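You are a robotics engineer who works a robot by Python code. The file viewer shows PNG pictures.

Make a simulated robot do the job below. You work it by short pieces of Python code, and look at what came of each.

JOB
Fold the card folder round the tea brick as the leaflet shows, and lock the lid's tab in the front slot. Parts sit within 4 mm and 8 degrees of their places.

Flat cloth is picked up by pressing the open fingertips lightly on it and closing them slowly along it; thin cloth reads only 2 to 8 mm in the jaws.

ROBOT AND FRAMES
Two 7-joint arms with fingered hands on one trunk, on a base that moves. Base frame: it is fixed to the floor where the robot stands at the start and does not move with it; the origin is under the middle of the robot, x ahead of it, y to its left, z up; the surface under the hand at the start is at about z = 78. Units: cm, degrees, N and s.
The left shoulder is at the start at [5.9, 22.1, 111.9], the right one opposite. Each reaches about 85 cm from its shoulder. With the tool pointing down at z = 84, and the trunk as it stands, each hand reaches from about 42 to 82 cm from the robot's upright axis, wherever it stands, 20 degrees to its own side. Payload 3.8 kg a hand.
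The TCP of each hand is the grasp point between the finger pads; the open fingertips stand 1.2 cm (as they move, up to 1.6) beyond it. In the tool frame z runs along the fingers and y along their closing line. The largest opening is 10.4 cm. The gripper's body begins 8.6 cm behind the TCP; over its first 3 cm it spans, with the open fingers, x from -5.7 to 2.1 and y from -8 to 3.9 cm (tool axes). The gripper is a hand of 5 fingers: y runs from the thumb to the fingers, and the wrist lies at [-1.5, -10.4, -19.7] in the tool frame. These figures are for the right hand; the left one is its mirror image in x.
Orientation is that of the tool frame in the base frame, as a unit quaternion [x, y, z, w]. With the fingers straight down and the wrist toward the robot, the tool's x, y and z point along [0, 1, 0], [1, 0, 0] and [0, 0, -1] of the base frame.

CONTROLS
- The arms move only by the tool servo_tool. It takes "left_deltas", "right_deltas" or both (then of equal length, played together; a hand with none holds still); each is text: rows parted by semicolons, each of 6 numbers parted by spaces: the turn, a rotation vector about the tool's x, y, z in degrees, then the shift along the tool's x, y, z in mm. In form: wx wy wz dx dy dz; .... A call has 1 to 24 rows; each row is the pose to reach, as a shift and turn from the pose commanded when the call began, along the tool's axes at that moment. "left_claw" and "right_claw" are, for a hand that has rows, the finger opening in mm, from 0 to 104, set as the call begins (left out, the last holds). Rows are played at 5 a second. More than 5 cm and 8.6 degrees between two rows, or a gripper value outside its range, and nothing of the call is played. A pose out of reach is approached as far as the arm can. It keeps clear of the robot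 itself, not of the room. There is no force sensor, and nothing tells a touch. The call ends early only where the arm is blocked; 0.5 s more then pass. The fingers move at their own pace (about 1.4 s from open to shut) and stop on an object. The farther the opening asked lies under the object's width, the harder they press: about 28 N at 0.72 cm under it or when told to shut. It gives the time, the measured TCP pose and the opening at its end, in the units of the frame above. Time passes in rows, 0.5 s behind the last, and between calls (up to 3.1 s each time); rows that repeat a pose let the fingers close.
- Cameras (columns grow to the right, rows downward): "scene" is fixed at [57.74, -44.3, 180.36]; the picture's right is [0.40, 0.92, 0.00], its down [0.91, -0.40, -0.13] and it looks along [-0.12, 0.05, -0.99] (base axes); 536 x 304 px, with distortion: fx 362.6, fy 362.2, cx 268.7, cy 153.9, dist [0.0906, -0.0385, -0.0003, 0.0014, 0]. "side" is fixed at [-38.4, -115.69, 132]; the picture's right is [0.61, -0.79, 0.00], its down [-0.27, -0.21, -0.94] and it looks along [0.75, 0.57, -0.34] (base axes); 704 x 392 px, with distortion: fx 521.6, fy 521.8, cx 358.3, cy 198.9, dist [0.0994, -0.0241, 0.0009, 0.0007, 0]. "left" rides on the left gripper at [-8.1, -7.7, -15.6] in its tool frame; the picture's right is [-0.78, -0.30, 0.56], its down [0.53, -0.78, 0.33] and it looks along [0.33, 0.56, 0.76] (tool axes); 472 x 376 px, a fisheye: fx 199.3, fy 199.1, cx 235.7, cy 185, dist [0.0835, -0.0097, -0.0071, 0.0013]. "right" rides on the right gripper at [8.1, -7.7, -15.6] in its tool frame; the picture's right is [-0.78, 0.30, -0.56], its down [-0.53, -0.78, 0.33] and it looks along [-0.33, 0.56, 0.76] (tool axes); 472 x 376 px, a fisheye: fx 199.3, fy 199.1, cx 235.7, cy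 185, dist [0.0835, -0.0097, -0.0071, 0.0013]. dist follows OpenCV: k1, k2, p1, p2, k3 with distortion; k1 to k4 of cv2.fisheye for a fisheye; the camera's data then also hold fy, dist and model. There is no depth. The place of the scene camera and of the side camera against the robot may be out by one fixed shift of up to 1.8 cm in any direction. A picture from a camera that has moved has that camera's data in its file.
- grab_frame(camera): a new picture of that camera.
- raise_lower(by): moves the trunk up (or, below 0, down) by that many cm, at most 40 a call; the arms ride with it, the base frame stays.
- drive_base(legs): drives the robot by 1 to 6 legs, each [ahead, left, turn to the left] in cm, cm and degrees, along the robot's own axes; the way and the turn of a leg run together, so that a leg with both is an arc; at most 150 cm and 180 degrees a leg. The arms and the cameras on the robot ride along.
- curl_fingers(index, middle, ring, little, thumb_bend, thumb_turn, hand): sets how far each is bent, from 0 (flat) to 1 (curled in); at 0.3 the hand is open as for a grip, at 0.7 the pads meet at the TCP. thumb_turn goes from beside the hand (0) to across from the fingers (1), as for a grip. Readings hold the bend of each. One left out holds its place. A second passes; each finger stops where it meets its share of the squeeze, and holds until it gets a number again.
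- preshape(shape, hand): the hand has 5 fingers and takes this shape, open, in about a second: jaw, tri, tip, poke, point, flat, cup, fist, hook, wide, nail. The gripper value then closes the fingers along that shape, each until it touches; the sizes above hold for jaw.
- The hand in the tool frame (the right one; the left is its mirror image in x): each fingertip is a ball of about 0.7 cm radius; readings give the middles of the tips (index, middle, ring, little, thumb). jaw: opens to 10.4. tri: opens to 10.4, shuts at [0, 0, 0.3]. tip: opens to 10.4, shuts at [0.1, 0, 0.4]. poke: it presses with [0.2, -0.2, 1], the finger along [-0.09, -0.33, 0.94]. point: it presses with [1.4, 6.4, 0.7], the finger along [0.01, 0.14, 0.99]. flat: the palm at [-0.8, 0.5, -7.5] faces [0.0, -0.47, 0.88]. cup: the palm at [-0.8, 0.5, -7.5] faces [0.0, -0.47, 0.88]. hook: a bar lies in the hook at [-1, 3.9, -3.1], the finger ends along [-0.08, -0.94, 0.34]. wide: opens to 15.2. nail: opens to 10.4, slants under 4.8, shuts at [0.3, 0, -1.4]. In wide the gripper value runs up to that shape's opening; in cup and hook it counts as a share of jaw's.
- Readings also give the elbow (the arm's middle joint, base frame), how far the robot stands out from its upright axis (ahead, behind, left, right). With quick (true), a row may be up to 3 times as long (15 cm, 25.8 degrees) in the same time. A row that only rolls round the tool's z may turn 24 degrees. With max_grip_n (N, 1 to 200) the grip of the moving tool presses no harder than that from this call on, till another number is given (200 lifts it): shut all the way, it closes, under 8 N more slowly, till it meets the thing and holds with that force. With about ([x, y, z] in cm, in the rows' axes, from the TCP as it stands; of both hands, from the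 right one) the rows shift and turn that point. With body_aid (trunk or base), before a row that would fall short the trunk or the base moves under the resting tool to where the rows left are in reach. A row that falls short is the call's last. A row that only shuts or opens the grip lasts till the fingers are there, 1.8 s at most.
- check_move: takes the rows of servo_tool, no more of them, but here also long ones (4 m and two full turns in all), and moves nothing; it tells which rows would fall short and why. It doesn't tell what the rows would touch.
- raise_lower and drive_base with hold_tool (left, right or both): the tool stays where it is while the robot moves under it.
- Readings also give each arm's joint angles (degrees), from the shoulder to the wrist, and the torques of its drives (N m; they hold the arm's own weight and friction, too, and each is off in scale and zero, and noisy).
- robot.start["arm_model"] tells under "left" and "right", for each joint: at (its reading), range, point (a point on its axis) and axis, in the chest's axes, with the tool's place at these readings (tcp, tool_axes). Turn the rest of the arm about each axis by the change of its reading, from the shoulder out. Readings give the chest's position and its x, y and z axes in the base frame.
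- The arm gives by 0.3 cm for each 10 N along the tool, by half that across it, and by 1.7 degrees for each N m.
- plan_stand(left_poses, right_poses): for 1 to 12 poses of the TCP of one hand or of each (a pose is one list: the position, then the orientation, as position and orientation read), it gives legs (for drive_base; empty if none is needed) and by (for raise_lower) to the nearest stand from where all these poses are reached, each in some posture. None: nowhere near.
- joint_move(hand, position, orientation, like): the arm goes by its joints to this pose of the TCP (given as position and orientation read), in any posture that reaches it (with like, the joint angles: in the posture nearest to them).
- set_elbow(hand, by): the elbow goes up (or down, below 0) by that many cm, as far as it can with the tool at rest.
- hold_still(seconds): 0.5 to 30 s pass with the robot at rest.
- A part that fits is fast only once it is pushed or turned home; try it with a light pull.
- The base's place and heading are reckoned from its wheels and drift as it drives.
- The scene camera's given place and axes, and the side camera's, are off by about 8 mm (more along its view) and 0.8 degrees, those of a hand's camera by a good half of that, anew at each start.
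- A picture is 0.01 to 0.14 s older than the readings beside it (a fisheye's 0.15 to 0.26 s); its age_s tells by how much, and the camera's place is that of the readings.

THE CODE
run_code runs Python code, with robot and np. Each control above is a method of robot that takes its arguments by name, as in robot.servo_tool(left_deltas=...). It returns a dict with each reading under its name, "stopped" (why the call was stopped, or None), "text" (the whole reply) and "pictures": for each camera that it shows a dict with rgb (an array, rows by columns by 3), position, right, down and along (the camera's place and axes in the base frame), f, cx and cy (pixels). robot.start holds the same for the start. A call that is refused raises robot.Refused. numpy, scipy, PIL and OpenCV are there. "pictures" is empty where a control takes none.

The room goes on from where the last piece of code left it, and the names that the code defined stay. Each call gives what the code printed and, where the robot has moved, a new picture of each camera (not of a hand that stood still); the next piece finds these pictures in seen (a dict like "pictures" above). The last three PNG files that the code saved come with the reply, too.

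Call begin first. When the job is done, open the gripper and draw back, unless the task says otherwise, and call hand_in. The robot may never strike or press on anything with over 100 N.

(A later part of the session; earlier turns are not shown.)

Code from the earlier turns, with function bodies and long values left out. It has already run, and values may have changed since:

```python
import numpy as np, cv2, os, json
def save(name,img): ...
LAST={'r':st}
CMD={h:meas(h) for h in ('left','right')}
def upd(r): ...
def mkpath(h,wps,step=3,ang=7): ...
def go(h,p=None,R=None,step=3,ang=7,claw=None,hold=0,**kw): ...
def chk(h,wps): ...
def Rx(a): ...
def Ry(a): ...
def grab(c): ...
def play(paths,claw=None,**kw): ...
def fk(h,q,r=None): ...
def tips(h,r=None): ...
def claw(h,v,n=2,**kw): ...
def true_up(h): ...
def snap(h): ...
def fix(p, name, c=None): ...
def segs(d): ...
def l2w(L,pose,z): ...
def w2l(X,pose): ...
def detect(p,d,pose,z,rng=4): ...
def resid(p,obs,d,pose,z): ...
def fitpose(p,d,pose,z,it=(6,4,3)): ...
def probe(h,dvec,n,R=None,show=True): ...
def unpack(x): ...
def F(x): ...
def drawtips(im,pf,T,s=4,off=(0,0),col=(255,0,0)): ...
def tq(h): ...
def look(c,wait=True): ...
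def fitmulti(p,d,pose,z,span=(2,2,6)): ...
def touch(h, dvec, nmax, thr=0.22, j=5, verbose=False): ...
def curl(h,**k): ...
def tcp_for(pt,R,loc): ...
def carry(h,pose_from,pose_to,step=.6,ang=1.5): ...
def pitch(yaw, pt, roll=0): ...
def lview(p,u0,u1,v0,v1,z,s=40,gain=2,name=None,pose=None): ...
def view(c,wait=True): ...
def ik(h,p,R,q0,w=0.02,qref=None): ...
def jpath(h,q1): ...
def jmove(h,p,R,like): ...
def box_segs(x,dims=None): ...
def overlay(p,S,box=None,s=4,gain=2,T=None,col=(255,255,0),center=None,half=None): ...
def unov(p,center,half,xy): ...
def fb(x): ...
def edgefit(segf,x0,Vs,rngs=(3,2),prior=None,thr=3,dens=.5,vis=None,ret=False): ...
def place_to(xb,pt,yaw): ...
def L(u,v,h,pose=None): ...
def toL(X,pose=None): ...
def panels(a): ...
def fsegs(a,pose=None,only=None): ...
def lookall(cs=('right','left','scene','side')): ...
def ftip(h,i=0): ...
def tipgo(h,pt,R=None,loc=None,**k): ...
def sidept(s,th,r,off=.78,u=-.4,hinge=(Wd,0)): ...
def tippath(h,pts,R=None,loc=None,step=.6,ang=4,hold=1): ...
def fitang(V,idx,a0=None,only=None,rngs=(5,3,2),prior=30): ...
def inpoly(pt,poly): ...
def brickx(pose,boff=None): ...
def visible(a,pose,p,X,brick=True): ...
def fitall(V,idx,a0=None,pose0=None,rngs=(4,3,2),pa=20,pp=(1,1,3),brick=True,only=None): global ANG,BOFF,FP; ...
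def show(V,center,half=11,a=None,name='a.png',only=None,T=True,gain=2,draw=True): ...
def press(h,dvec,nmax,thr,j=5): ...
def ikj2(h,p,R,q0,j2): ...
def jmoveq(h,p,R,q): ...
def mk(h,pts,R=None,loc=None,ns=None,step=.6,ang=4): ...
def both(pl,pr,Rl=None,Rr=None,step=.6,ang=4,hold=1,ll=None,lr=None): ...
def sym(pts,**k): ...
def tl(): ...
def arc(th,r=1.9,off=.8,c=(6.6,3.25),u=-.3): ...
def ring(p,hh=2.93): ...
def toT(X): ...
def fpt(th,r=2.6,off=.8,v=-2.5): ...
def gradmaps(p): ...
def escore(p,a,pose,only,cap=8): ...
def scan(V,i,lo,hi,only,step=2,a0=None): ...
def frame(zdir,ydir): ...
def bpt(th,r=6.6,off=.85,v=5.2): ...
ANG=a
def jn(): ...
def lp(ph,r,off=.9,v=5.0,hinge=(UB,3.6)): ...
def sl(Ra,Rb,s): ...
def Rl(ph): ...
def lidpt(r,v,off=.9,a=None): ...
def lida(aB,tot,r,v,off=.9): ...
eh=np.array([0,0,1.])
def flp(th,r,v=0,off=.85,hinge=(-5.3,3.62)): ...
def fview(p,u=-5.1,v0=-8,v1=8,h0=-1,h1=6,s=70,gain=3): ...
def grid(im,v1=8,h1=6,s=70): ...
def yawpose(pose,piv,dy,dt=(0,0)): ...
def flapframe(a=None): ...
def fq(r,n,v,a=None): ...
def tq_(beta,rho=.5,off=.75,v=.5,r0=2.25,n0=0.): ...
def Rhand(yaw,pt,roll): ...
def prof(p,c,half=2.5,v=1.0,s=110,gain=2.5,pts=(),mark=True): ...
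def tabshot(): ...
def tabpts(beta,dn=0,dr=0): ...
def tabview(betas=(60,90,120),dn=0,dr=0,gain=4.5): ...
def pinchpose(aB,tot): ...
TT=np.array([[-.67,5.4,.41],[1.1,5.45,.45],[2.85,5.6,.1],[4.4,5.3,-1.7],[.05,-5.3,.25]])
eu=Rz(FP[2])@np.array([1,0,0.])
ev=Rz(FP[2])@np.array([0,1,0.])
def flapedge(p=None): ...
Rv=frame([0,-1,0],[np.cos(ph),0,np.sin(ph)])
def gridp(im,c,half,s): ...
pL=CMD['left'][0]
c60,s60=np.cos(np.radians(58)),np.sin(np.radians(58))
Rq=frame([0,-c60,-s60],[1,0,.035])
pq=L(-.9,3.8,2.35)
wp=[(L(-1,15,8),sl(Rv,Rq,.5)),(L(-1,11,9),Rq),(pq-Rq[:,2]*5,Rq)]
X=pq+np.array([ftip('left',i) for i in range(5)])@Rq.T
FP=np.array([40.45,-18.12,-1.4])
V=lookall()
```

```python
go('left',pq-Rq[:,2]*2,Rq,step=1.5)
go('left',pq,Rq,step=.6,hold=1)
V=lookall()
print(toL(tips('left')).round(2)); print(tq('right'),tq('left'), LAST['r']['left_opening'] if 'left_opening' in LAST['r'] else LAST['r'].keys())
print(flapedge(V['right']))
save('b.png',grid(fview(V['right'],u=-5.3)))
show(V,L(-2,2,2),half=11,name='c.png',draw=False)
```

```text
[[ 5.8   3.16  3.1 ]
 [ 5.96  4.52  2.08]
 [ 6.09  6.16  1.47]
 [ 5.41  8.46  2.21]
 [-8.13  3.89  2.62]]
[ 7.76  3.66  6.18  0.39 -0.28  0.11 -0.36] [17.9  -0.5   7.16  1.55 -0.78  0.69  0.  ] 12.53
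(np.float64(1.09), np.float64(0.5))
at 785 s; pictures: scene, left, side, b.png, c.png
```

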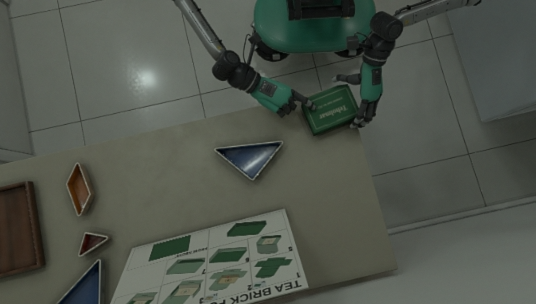

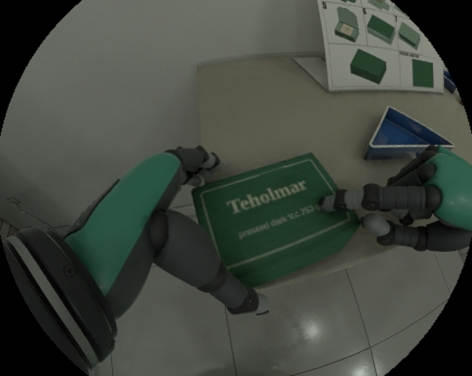

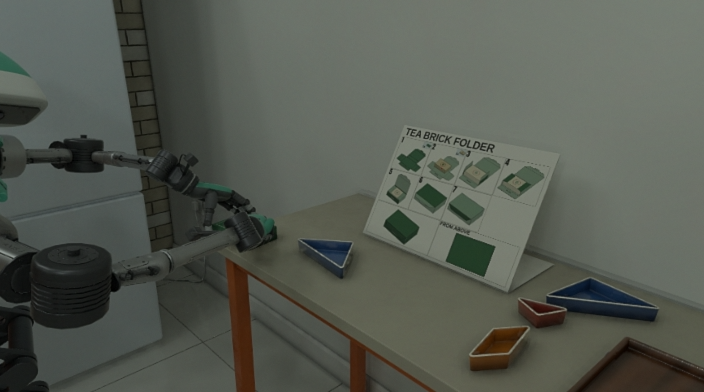

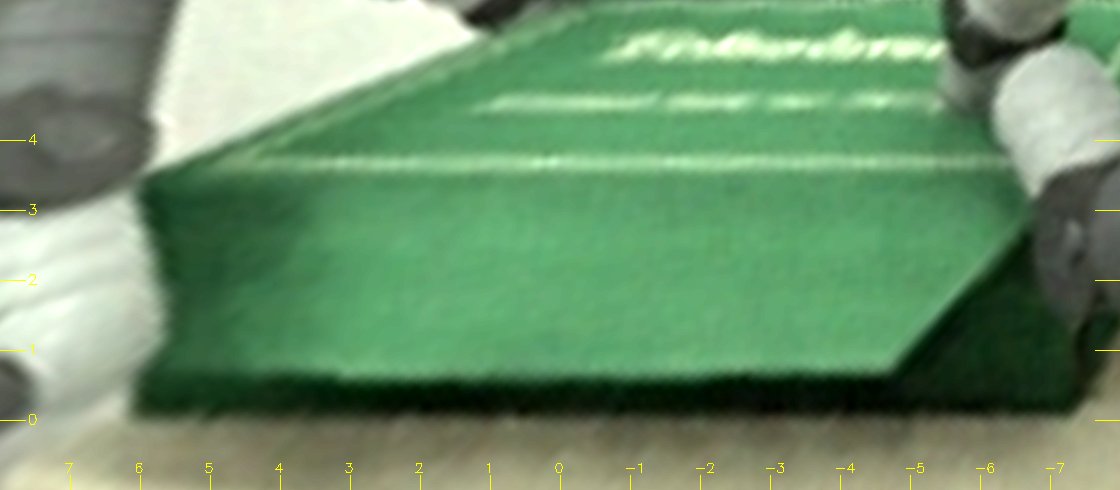

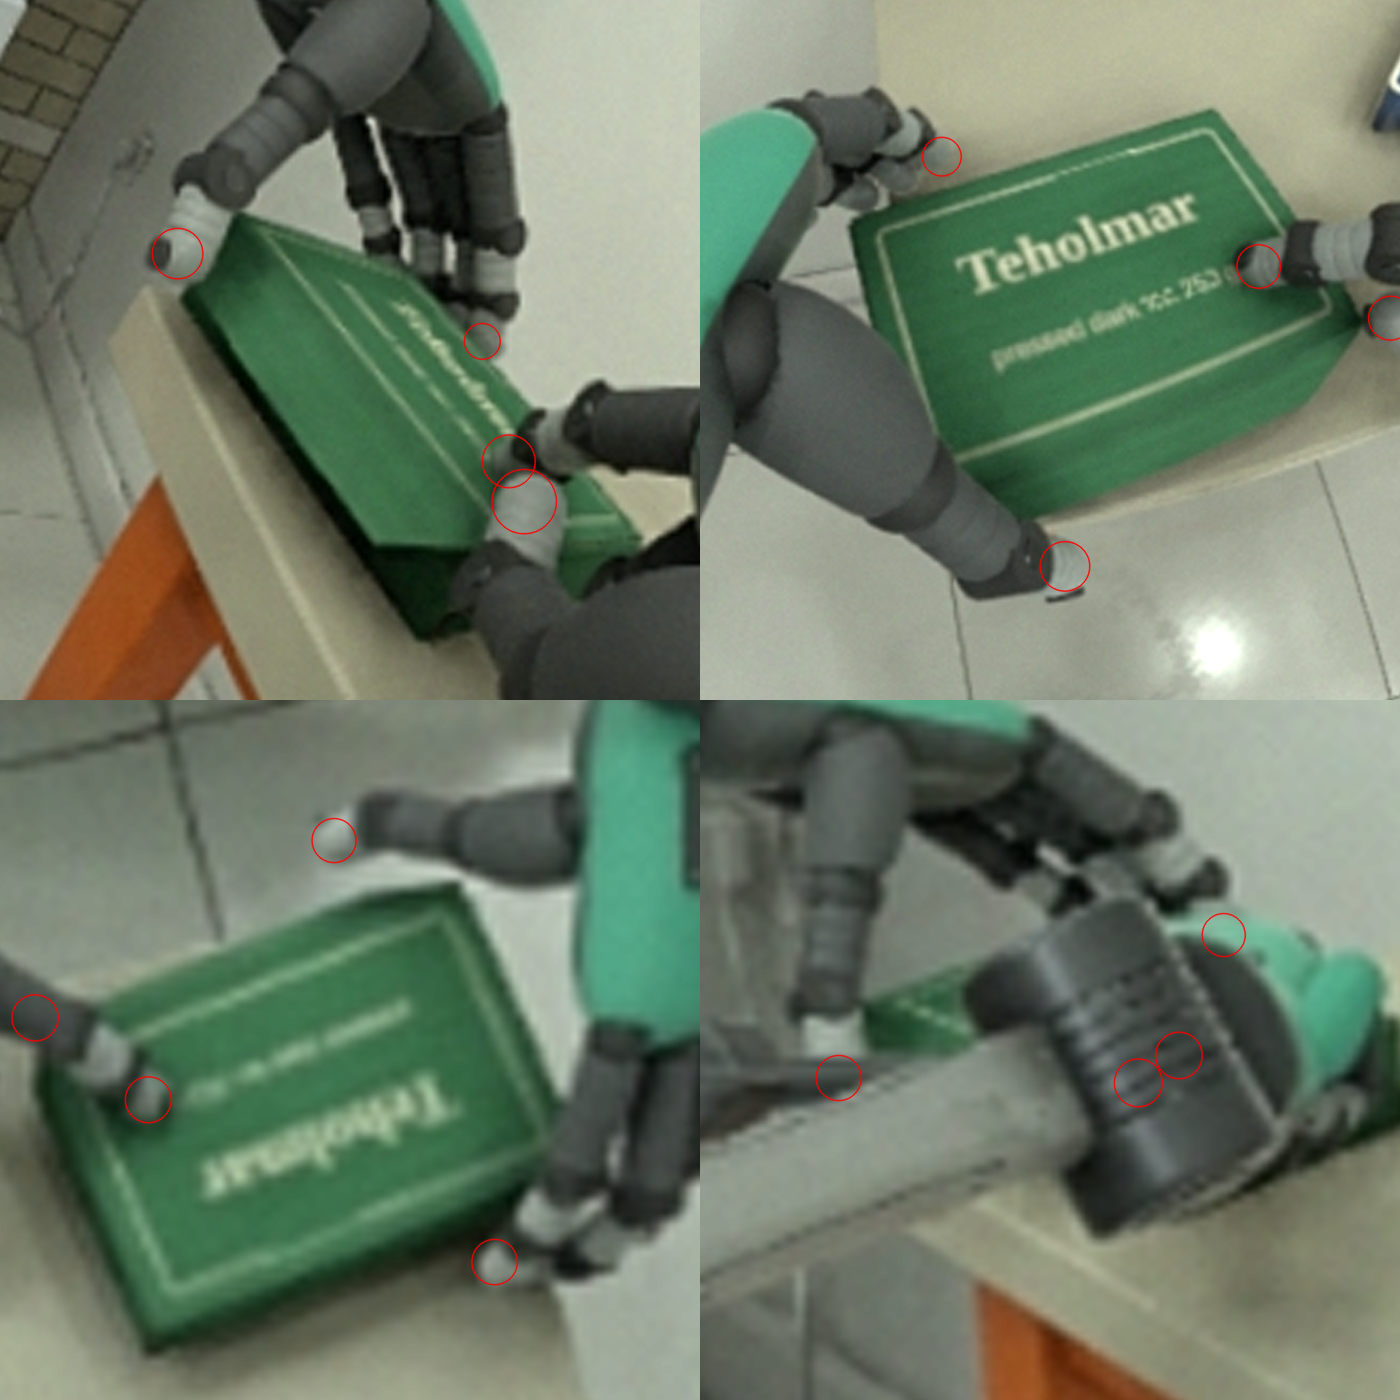

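```python
go('left',pq+eu*0.15,Rq,step=.3)
claw('left',110,n=6,max_grip_n=6)
def st(name='b.png',full=True):
    V=lookall() if full else {'right':look('right')}
    print('L',toL(tips('left')).round(2).tolist(),'open',LAST['r']['left_opening']); print('R',toL(tips('right'))[0].round(2),tq('right'),tq('left'))
    print('flapedge',flapedge(V['right']))
    save(name,grid(fview(V['right'],u=-5.3)))
    if full: show(V,L(-2,1,2),half=10,name='c.png',draw=False)
    return V
V=st()
```

```text
L [[5.35, 3.11, 2.45], [5.39, 4.46, 1.4], [5.57, 6.03, 0.91], [4.83, 8.15, 1.63], [-7.03, 3.84, 2.18]] open 11.07
R [-2.47 -4.62  3.8 ] [ 8.01  3.69  6.13  0.15 -0.36  0.06 -0.33] [17.55 -1.03  7.25  1.75 -0.76  0.7  -0.02]
flapedge (np.float64(1.1), np.float64(0.48))
at 788 s; pictures: scene, left, side, b.png, c.png
```

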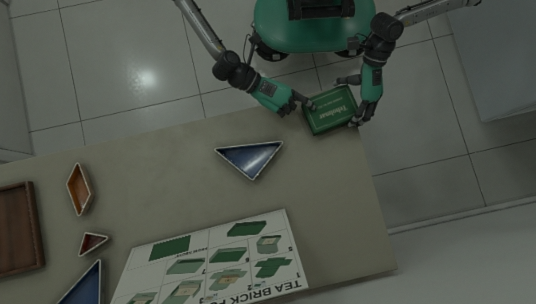

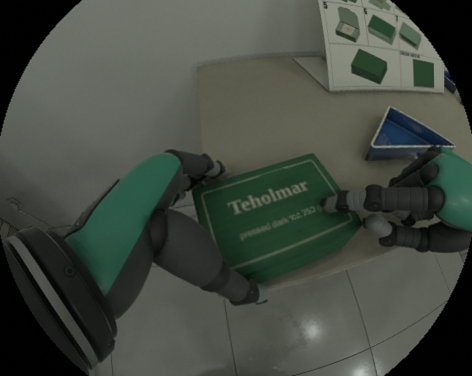

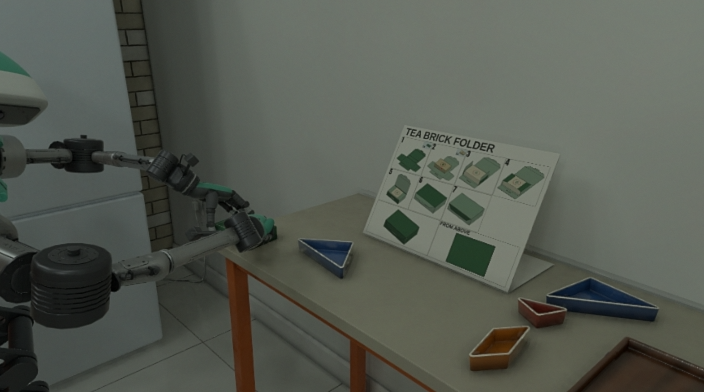

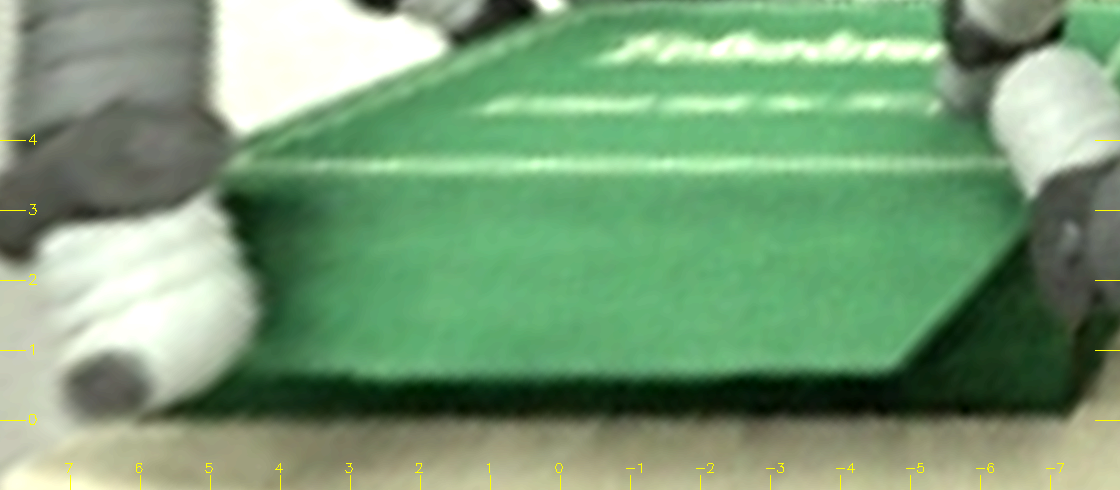

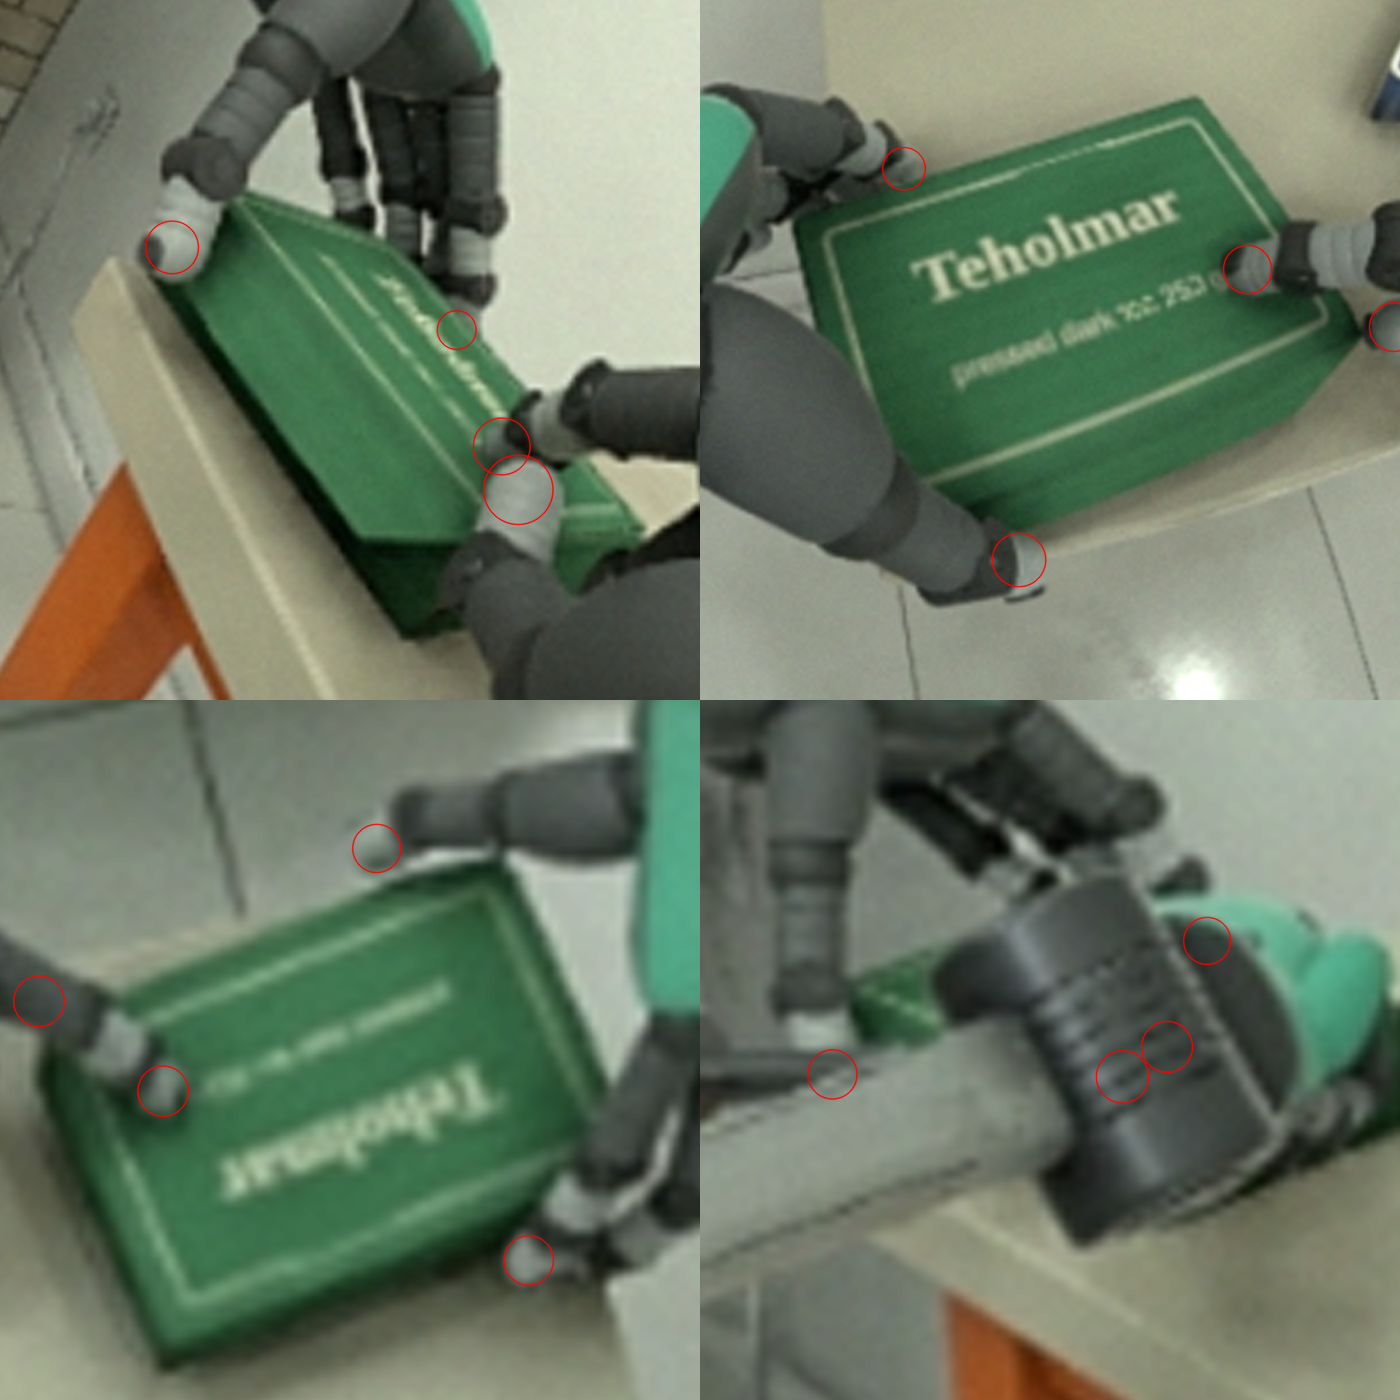

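```python
go('left',pq+eu*0.2+eh*0.05,Rq,step=.3)
claw('left',102,n=6,max_grip_n=6)
V=st()
```

```text
L [[4.8, 2.95, 2.32], [5.02, 4.36, 1.38], [4.63, 5.94, 0.95], [4.47, 8.18, 1.51], [-6.5, 3.71, 2.02]] open 9.52
R [-2.52 -4.64  3.82] [ 8.32  2.95  6.    0.22 -0.4   0.02 -0.33] [16.17 -1.73  6.02  2.47 -0.12  0.73  0.  ]
flapedge (np.float64(1.13), np.float64(0.47))
at 792 s; pictures: scene, right, left, side, b.png, c.png
```

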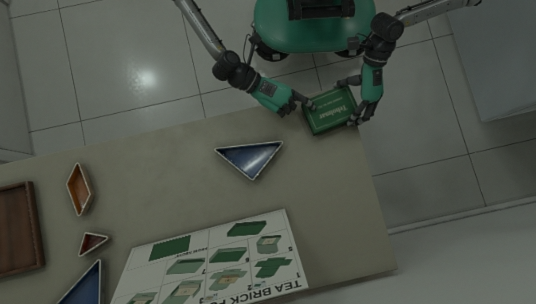

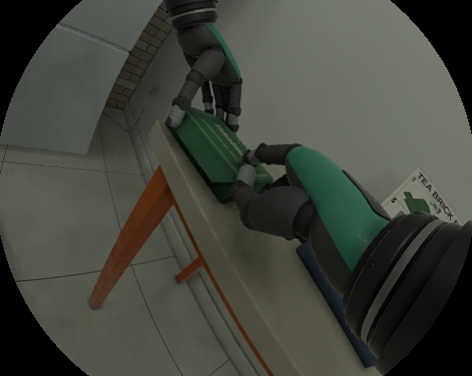

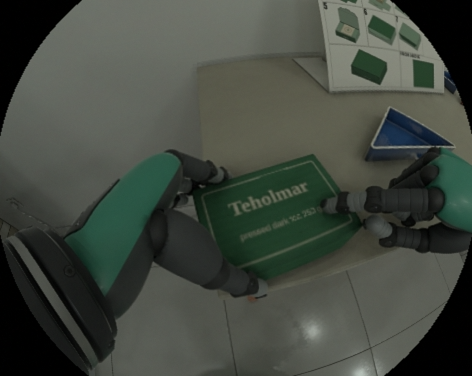

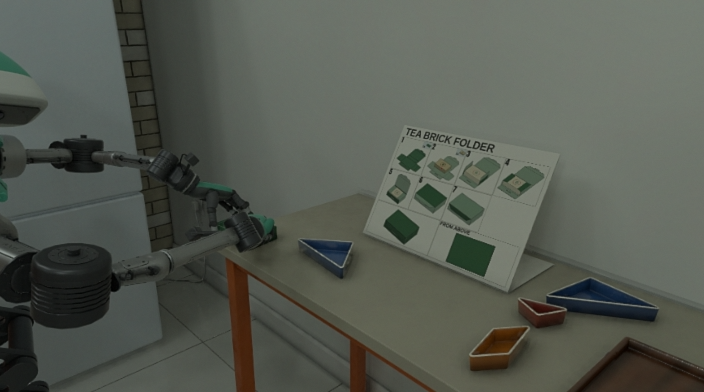

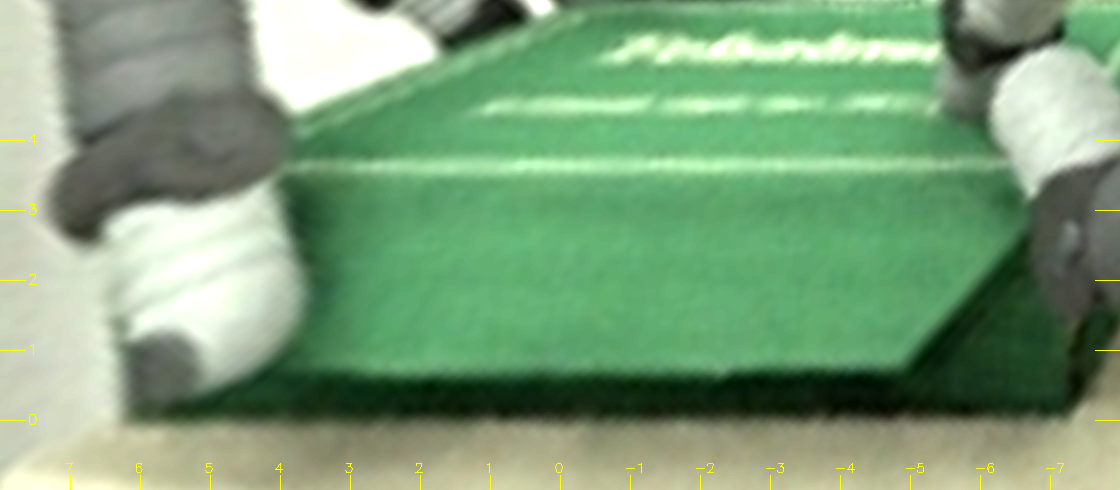

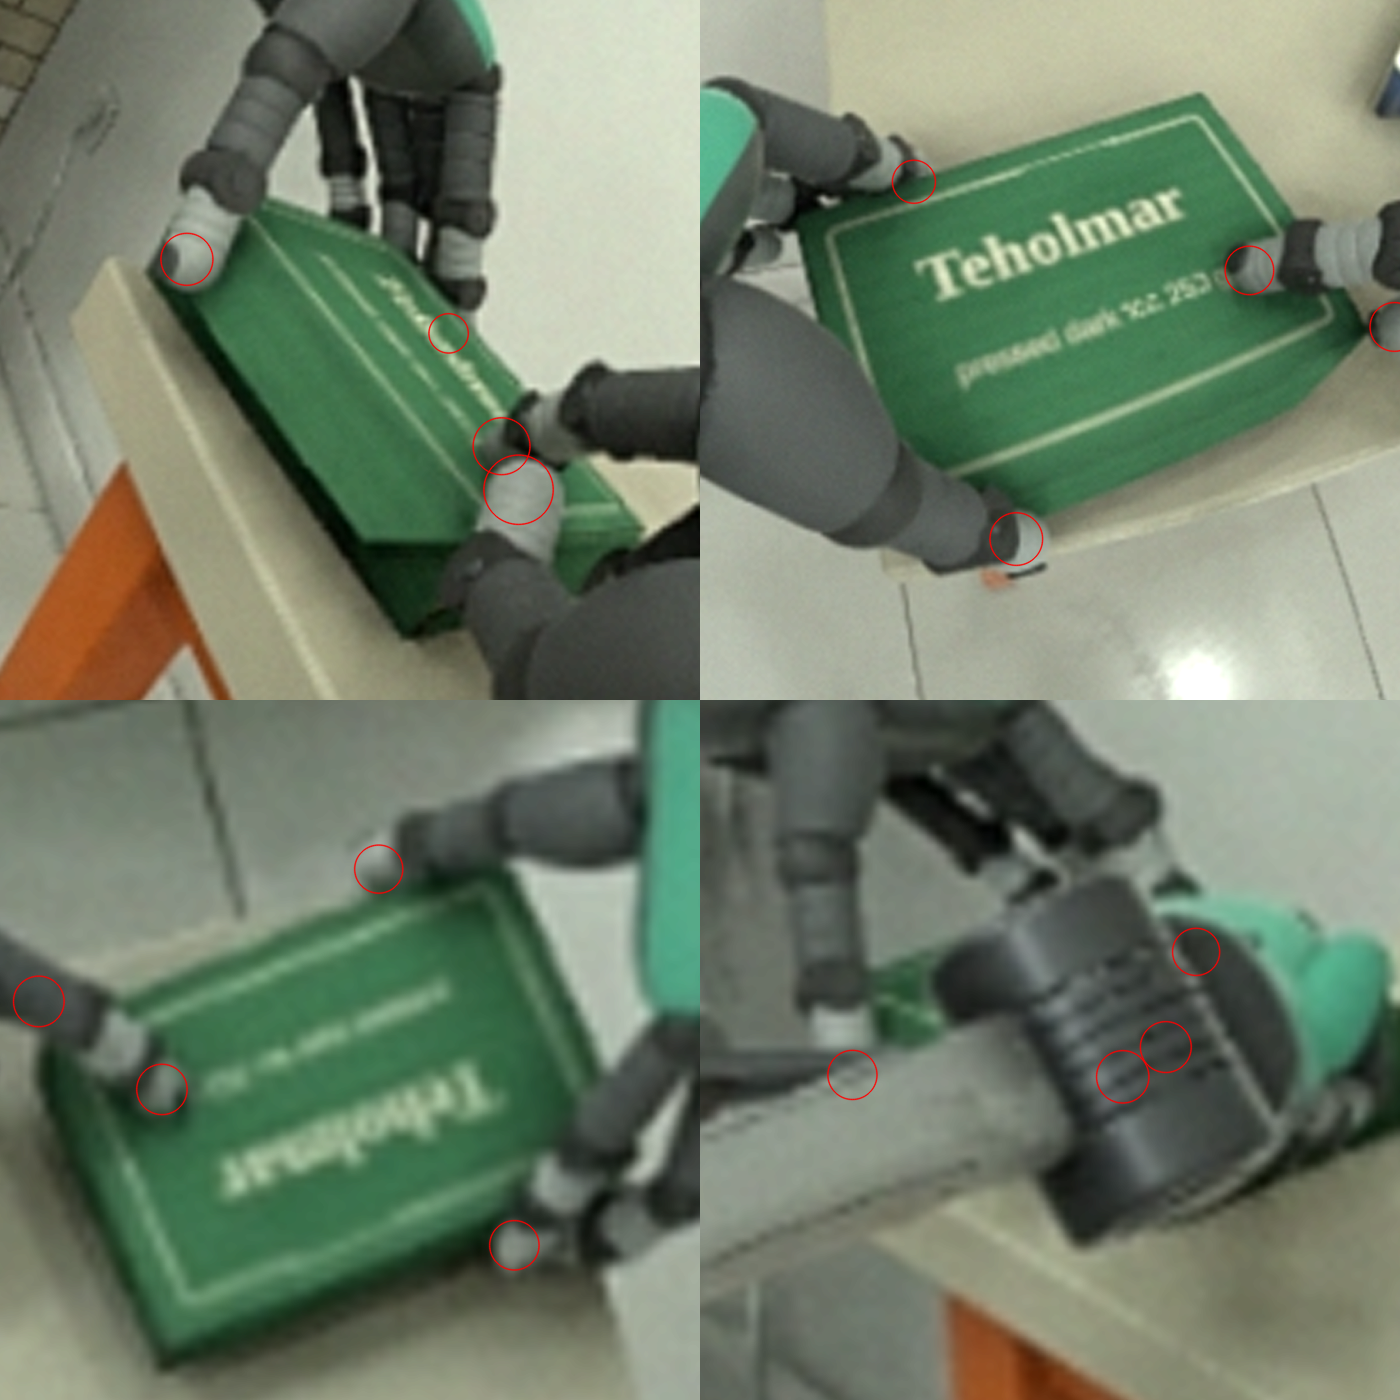

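```python
p=V['right'];cam=toL(p['position'])[0];print(cam)
def app(X,u=-5.3,cam=cam):
    X=np.array(X,float);t=(u-cam[0])/(X[0]-cam[0]);Y=cam+t*(X-cam);return Y[1:].round(2)
for ph in range(50,100,5):
    a=np.radians(ph);print(ph,app([-5.5-2.22*np.cos(a),-4.8,3.2-2.22*np.sin(a)]))
print(app([-5.5,-6.82,3.2]),app([-4.83,-6.82,0]))
im=fview(p,u=-5.3,v0=-8,v1=1,h0=-1,h1=4,s=130,gain=3.5)
save('b.png',grid(im,v1=1,h1=4,s=130))
```

```text
[-22.03 -13.1   10.97]
50 [-3.91  0.48]
55 [-4.    0.46]
60 [-4.09  0.45]
65 [-4.19  0.47]
70 [-4.3   0.51]
75 [-4.4   0.57]
80 [-4.5   0.65]
85 [-4.6   0.75]
90 [-4.7   0.86]
95 [-4.8   0.98]
[-6.74  3.11] [-6.99  0.3 ]
at 792 s; pictures: b.png
```

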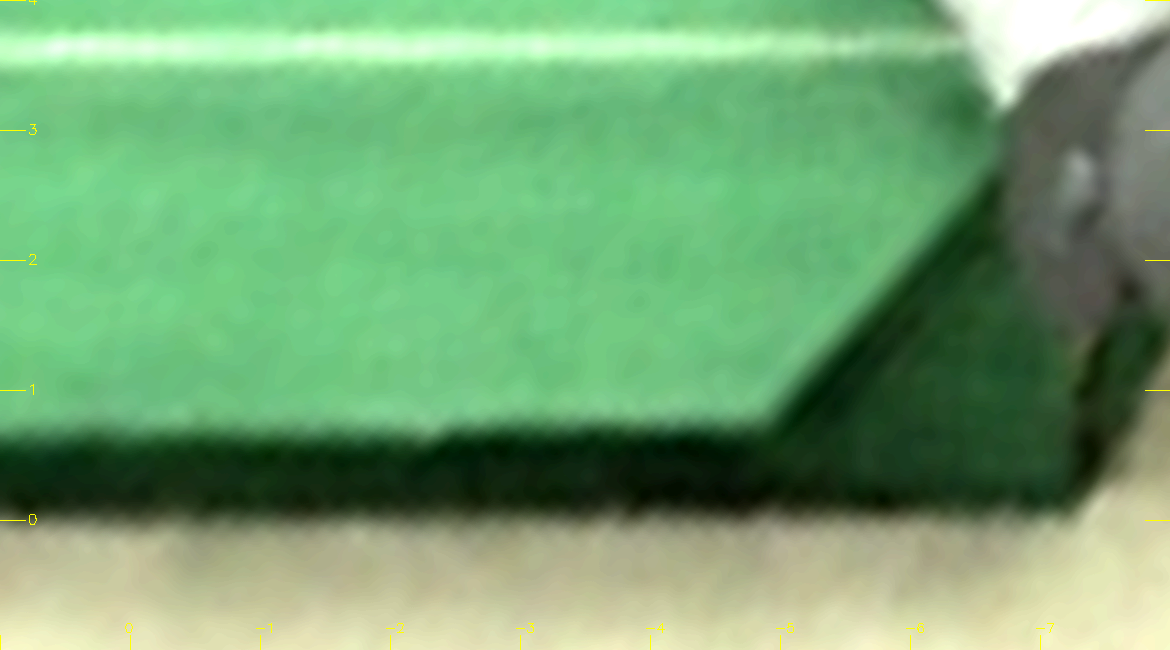

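```python
def corner(p=None):
    from scipy.ndimage import gaussian_filter1d, gaussian_filter
    p=look('right') if p is None else p
    s=100;im=fview(p,u=-5.3,v0=-8,v1=0,h0=-1,h1=4,s=s,gain=1).astype(float)[...,1]
    im=gaussian_filter(im,4)
    # lower edge
    col=im[:,280:440].mean(1);g=np.gradient(col);i=np.argmin(g[200:400])+200;j=np.argmax(g[i:])+i;he=4-i/s;hb=4-j/s
    out=[]
    for dh in (.4,.7,1.0):
        row=im[int(i-dh*s)];k=np.argmin(np.gradient(row)[420:660])+420;out.append(-k/s)
    return dict(he=round(he,2),hb=round(hb,2),diag=np.round(out,2))
print(corner(V['right']))
go('left',pq+eu*0.3+eh*0.05,Rq,step=.3)
claw('left',96,n=6,max_grip_n=6)
V=st();print(corner(V['right']))
save('b.png',grid(fview(V['right'],u=-5.3,v0=-8,v1=7,h0=-1,h1=4,s=90,gain=3.5),v1=7,h1=4,s=90))
```

```text
{'he': np.float64(0.72), 'hb': np.float64(0.02), 'diag': array([-5.2 , -5.5 , -5.76])}
L [[4.66, 2.86, 2.42], [4.6, 4.2, 1.55], [4.63, 5.74, 1.02], [4.4, 7.94, 1.36], [-6.37, 3.6, 2.11]] open 9.29
R [-2.51 -4.7   3.83] [ 8.36  3.06  5.99  0.14 -0.4   0.02 -0.28] [17.23 -1.04  6.86  1.17 -0.81  0.64 -0.05]
flapedge (np.float64(1.14), np.float64(0.46))
{'he': np.float64(0.72), 'hb': np.float64(0.01), 'diag': array([-5.18, -5.49, -5.75])}
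at 795 s; pictures: scene, right, side, c.png, b.png
```

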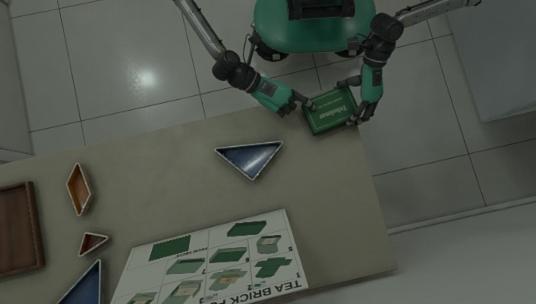

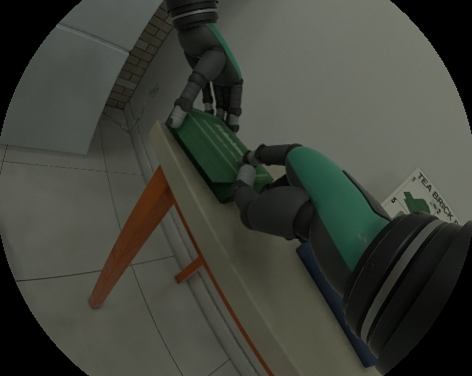

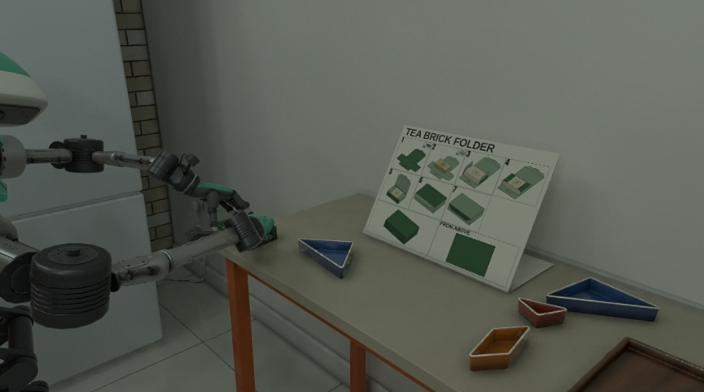

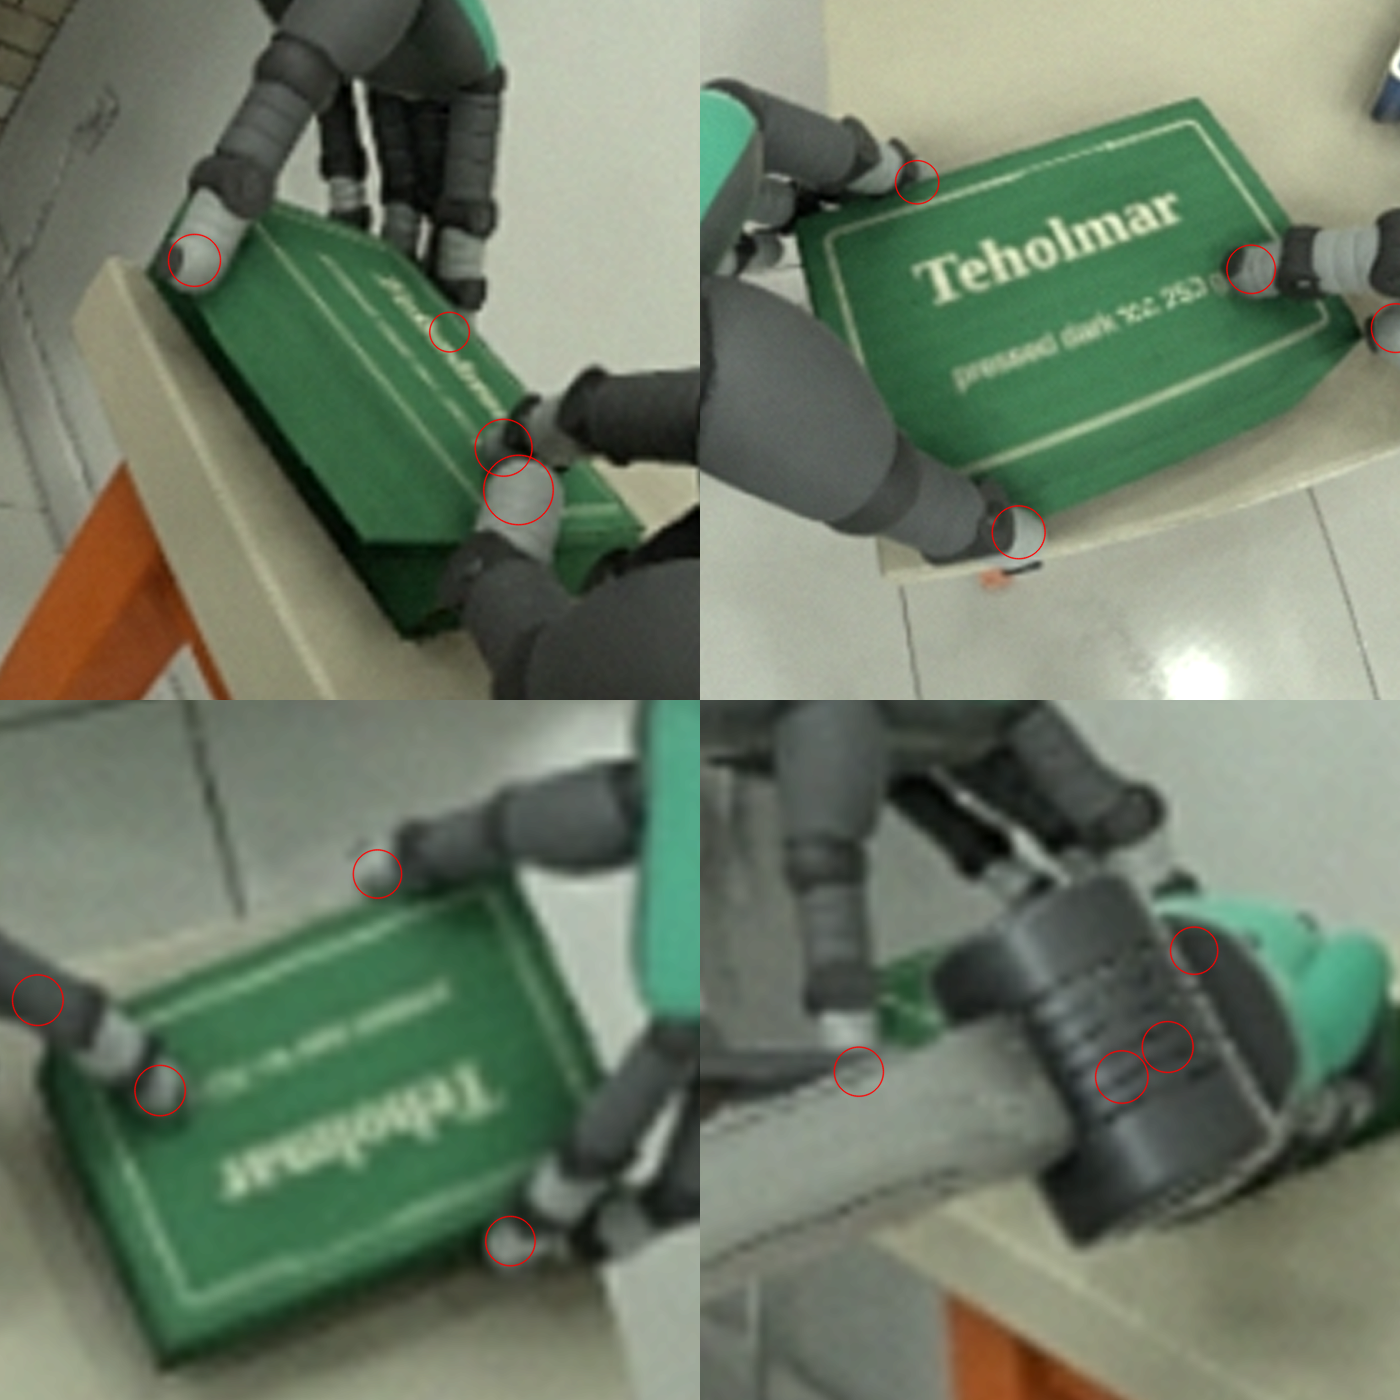

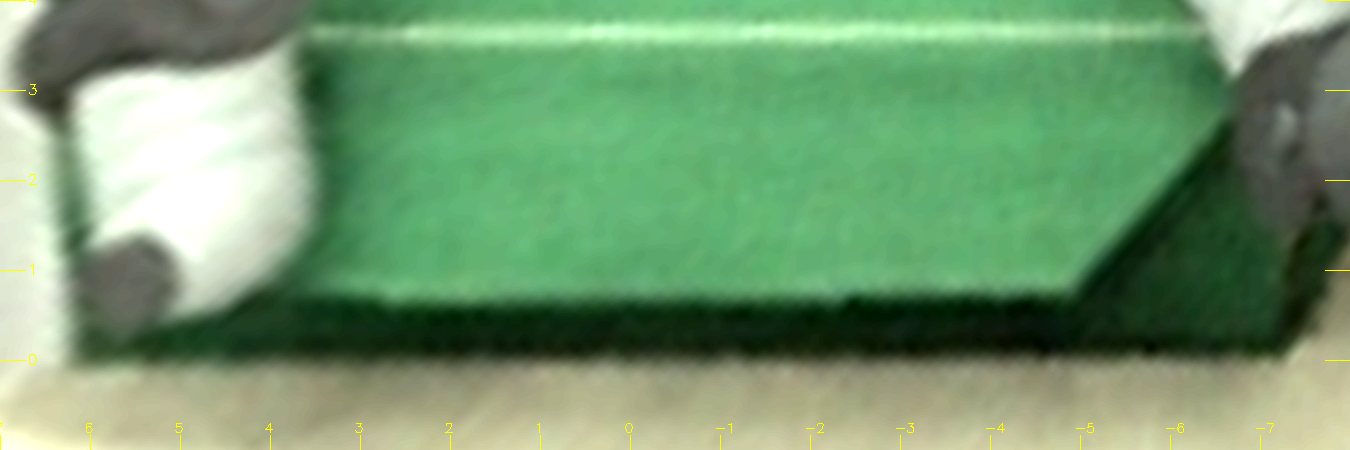

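```python
ANG=np.array([88,88,84,90,85,91.5,89.5,72.]);FP=np.array([40.45,-18.12,-1.4])
FP0=FP.copy()
for cams in (['left'],['right'],['left','right','scene']):
    ANG=np.array([88,88,84,90,85,91.5,89.5,72.]);FP=FP0.copy()
    fitall({c:V[c] for c in cams},[7],brick=False,rngs=(3,2,2))
show({c:V[c] for c in ('left','right')},L(-3,0,2),half=9,name='c.png')
FP=FP0.copy()
print(LAST['r']['text'])
```

```text
n [97] med 0.19
angles {'aL': 88.0, 'bL': 88.0, 'aR': 84.0, 'bR': 90.0, 'aF': 85.0, 'aB': 91.5, 'aLid': 89.5, 'aT': 73.0} pose [ 40.27 -18.1   -1.  ] brick [-0.08 -0.09 -0.58]
n [96] med 0.43
angles {'aL': 88.0, 'bL': 88.0, 'aR': 84.0, 'bR': 90.0, 'aF': 85.0, 'aB': 91.5, 'aLid': 89.5, 'aT': 59.0} pose [ 40.58 -18.     0.31] brick [-0.08 -0.09 -0.58]
n [85, 92, 131] med 0.57
angles {'aL': 88.0, 'bL': 88.0, 'aR': 84.0, 'bR': 90.0, 'aF': 85.0, 'aB': 91.5, 'aLid': 89.5, 'aT': 78.9} pose [ 40.29 -18.11  -0.43] brick [-0.08 -0.09 -0.58]
t: 795.0
left_position: [39.87, -14.52, 80.57]
left_orientation: [0.696, 0.665, -0.192, 0.194]
left_opening: 9.29
left_shape: wide
left_bend: [0.34, 0.35, 0.36, 0.38, 0.34, 0.98]
left_fingertips: [[-0.53, 5.34, 0.34], [1.06, 5.24, 0.38], [2.65, 5.24, 0.02], [4.34, 4.98, -1.43], [0.01, -5.7, 0.18]]
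left_joint angles: [95.1, 33.8, -80.4, 105.5, 39.0, -67.7, 105.6]
left_joint torques: [17.23, -1.04, 6.86, 1.17, -0.81, 0.64, -0.05]
left_elbow: [27.26, 30.46, 94.42]
right_position: [34.45, -27.29, 79.13]
right_orientation: [0.408, 0.88, 0.221, 0.099]
right_opening: 0.0
right_shape: point
right_bend: [0.29, 1.0, 1.0, 1.0, 0.99, 0.87]
right_fingertips: [[1.29, 6.23, 0.02], [-0.89, -0.68, -5.68], [-2.4, -0.92, -6.22], [-3.69, -1.02, -6.57], [1.81, 3.08, -2.67]]
right_joint angles: [91.1, 63.5, -81.0, 95.0, -45.5, 33.7, 119.0]
right_joint torques: [8.36, 3.06, 5.99, 0.14, -0.4, 0.02, -0.28]
right_elbow: [-11.47, -43.76, 95.55]
trunk travel left (down, up): [-9.9, 35.7]
robot x, y, heading: [-18.62, 8.98, -20.3]
stands out: [69.4, 36.2, 42.5, 53.7]
chest position: [-12.53, 6.77, 101.28]
chest axes: [[0.8867, -0.3286, -0.3253], [0.3475, 0.9377, 0.0], [0.305, -0.113, 0.9456]]
at 795 s; pictures: c.png
```

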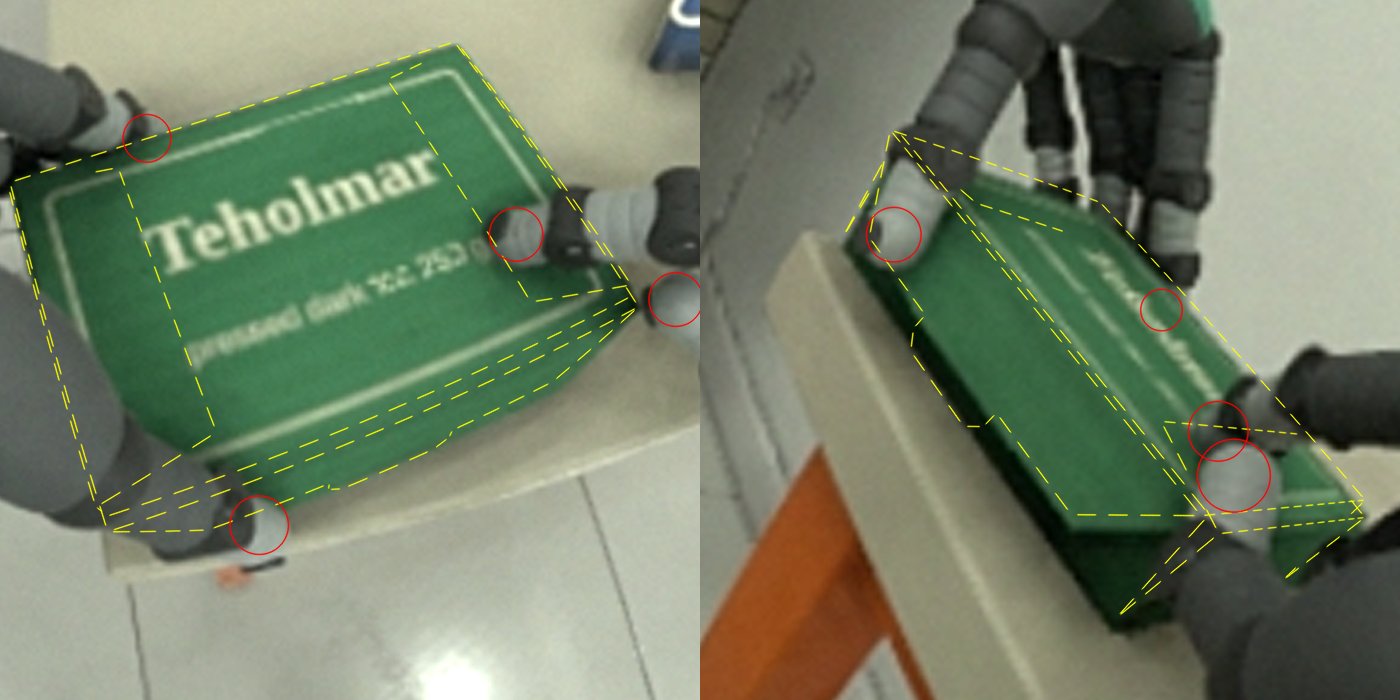

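```python
from scipy.spatial.transform import Rotation as Rot
BL=CMD['left'];BR=CMD['right']
piv=L(4.6,3.5,1.8)
def lpose(d,du=0):
    Q=Rot.from_rotvec(ev*(d/11.0)).as_matrix()
    return (piv+Q@(BL[0]-piv)+eu*du,Q@BL[1])
def rpose(dh): return (BR[0]+eh*dh,BR[1])
print(toL(lpose(.5)[0]+lpose(.5)[1]@ftip('left',4)),toL(lpose(0)[0]+lpose(0)[1]@ftip('left',4)))
def lift(d0,d1,r0,r1,n=4):
    play({'left':[lpose(x) for x in np.linspace(d0,d1,n+1)[1:]]+[lpose(d1)],'right':[rpose(x) for x in np.linspace(r0,r1,n+1)[1:]]+[rpose(r1)]})
lift(0,0,0,.22,2)
print(corner(),tq('right'),toL(tips('right'))[0])
lift(0,.25,.22,.45)
V=st();print(corner(V['right']))
save('b.png',grid(fview(V['right'],u=-5.3,v0=-8,v1=7,h0=-1,h1=4,s=90,gain=3.5),v1=7,h1=4,s=90))
```

```text
[[-6.27  3.81  2.68]] [[-6.3   3.81  2.19]]
{'he': np.float64(0.68), 'hb': np.float64(-0.02), 'diag': array([-5.1 , -5.35, -5.61])} [ 9.25  4.45  7.84  0.27  0.05 -0.22 -0.35] [-2.62 -4.67  3.82]
L [[4.84, 2.84, 2.53], [4.83, 4.23, 1.7], [4.51, 5.9, 1.12], [4.51, 7.95, 1.48], [-6.45, 3.56, 2.46]] open 9.98
R [-2.57 -4.7   3.94] [10.48  3.12  8.85  0.48  0.28 -0.57 -0.19] [16.33 -1.17  5.99  2.3  -0.24  0.69 -0.02]
flapedge (np.float64(1.23), np.float64(0.53))
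{'he': np.float64(0.79), 'hb': np.float64(0.06), 'diag': array([-5.19, -5.45, -5.73])}
at 799 s; pictures: scene, right, left, side, c.png, b.png
```

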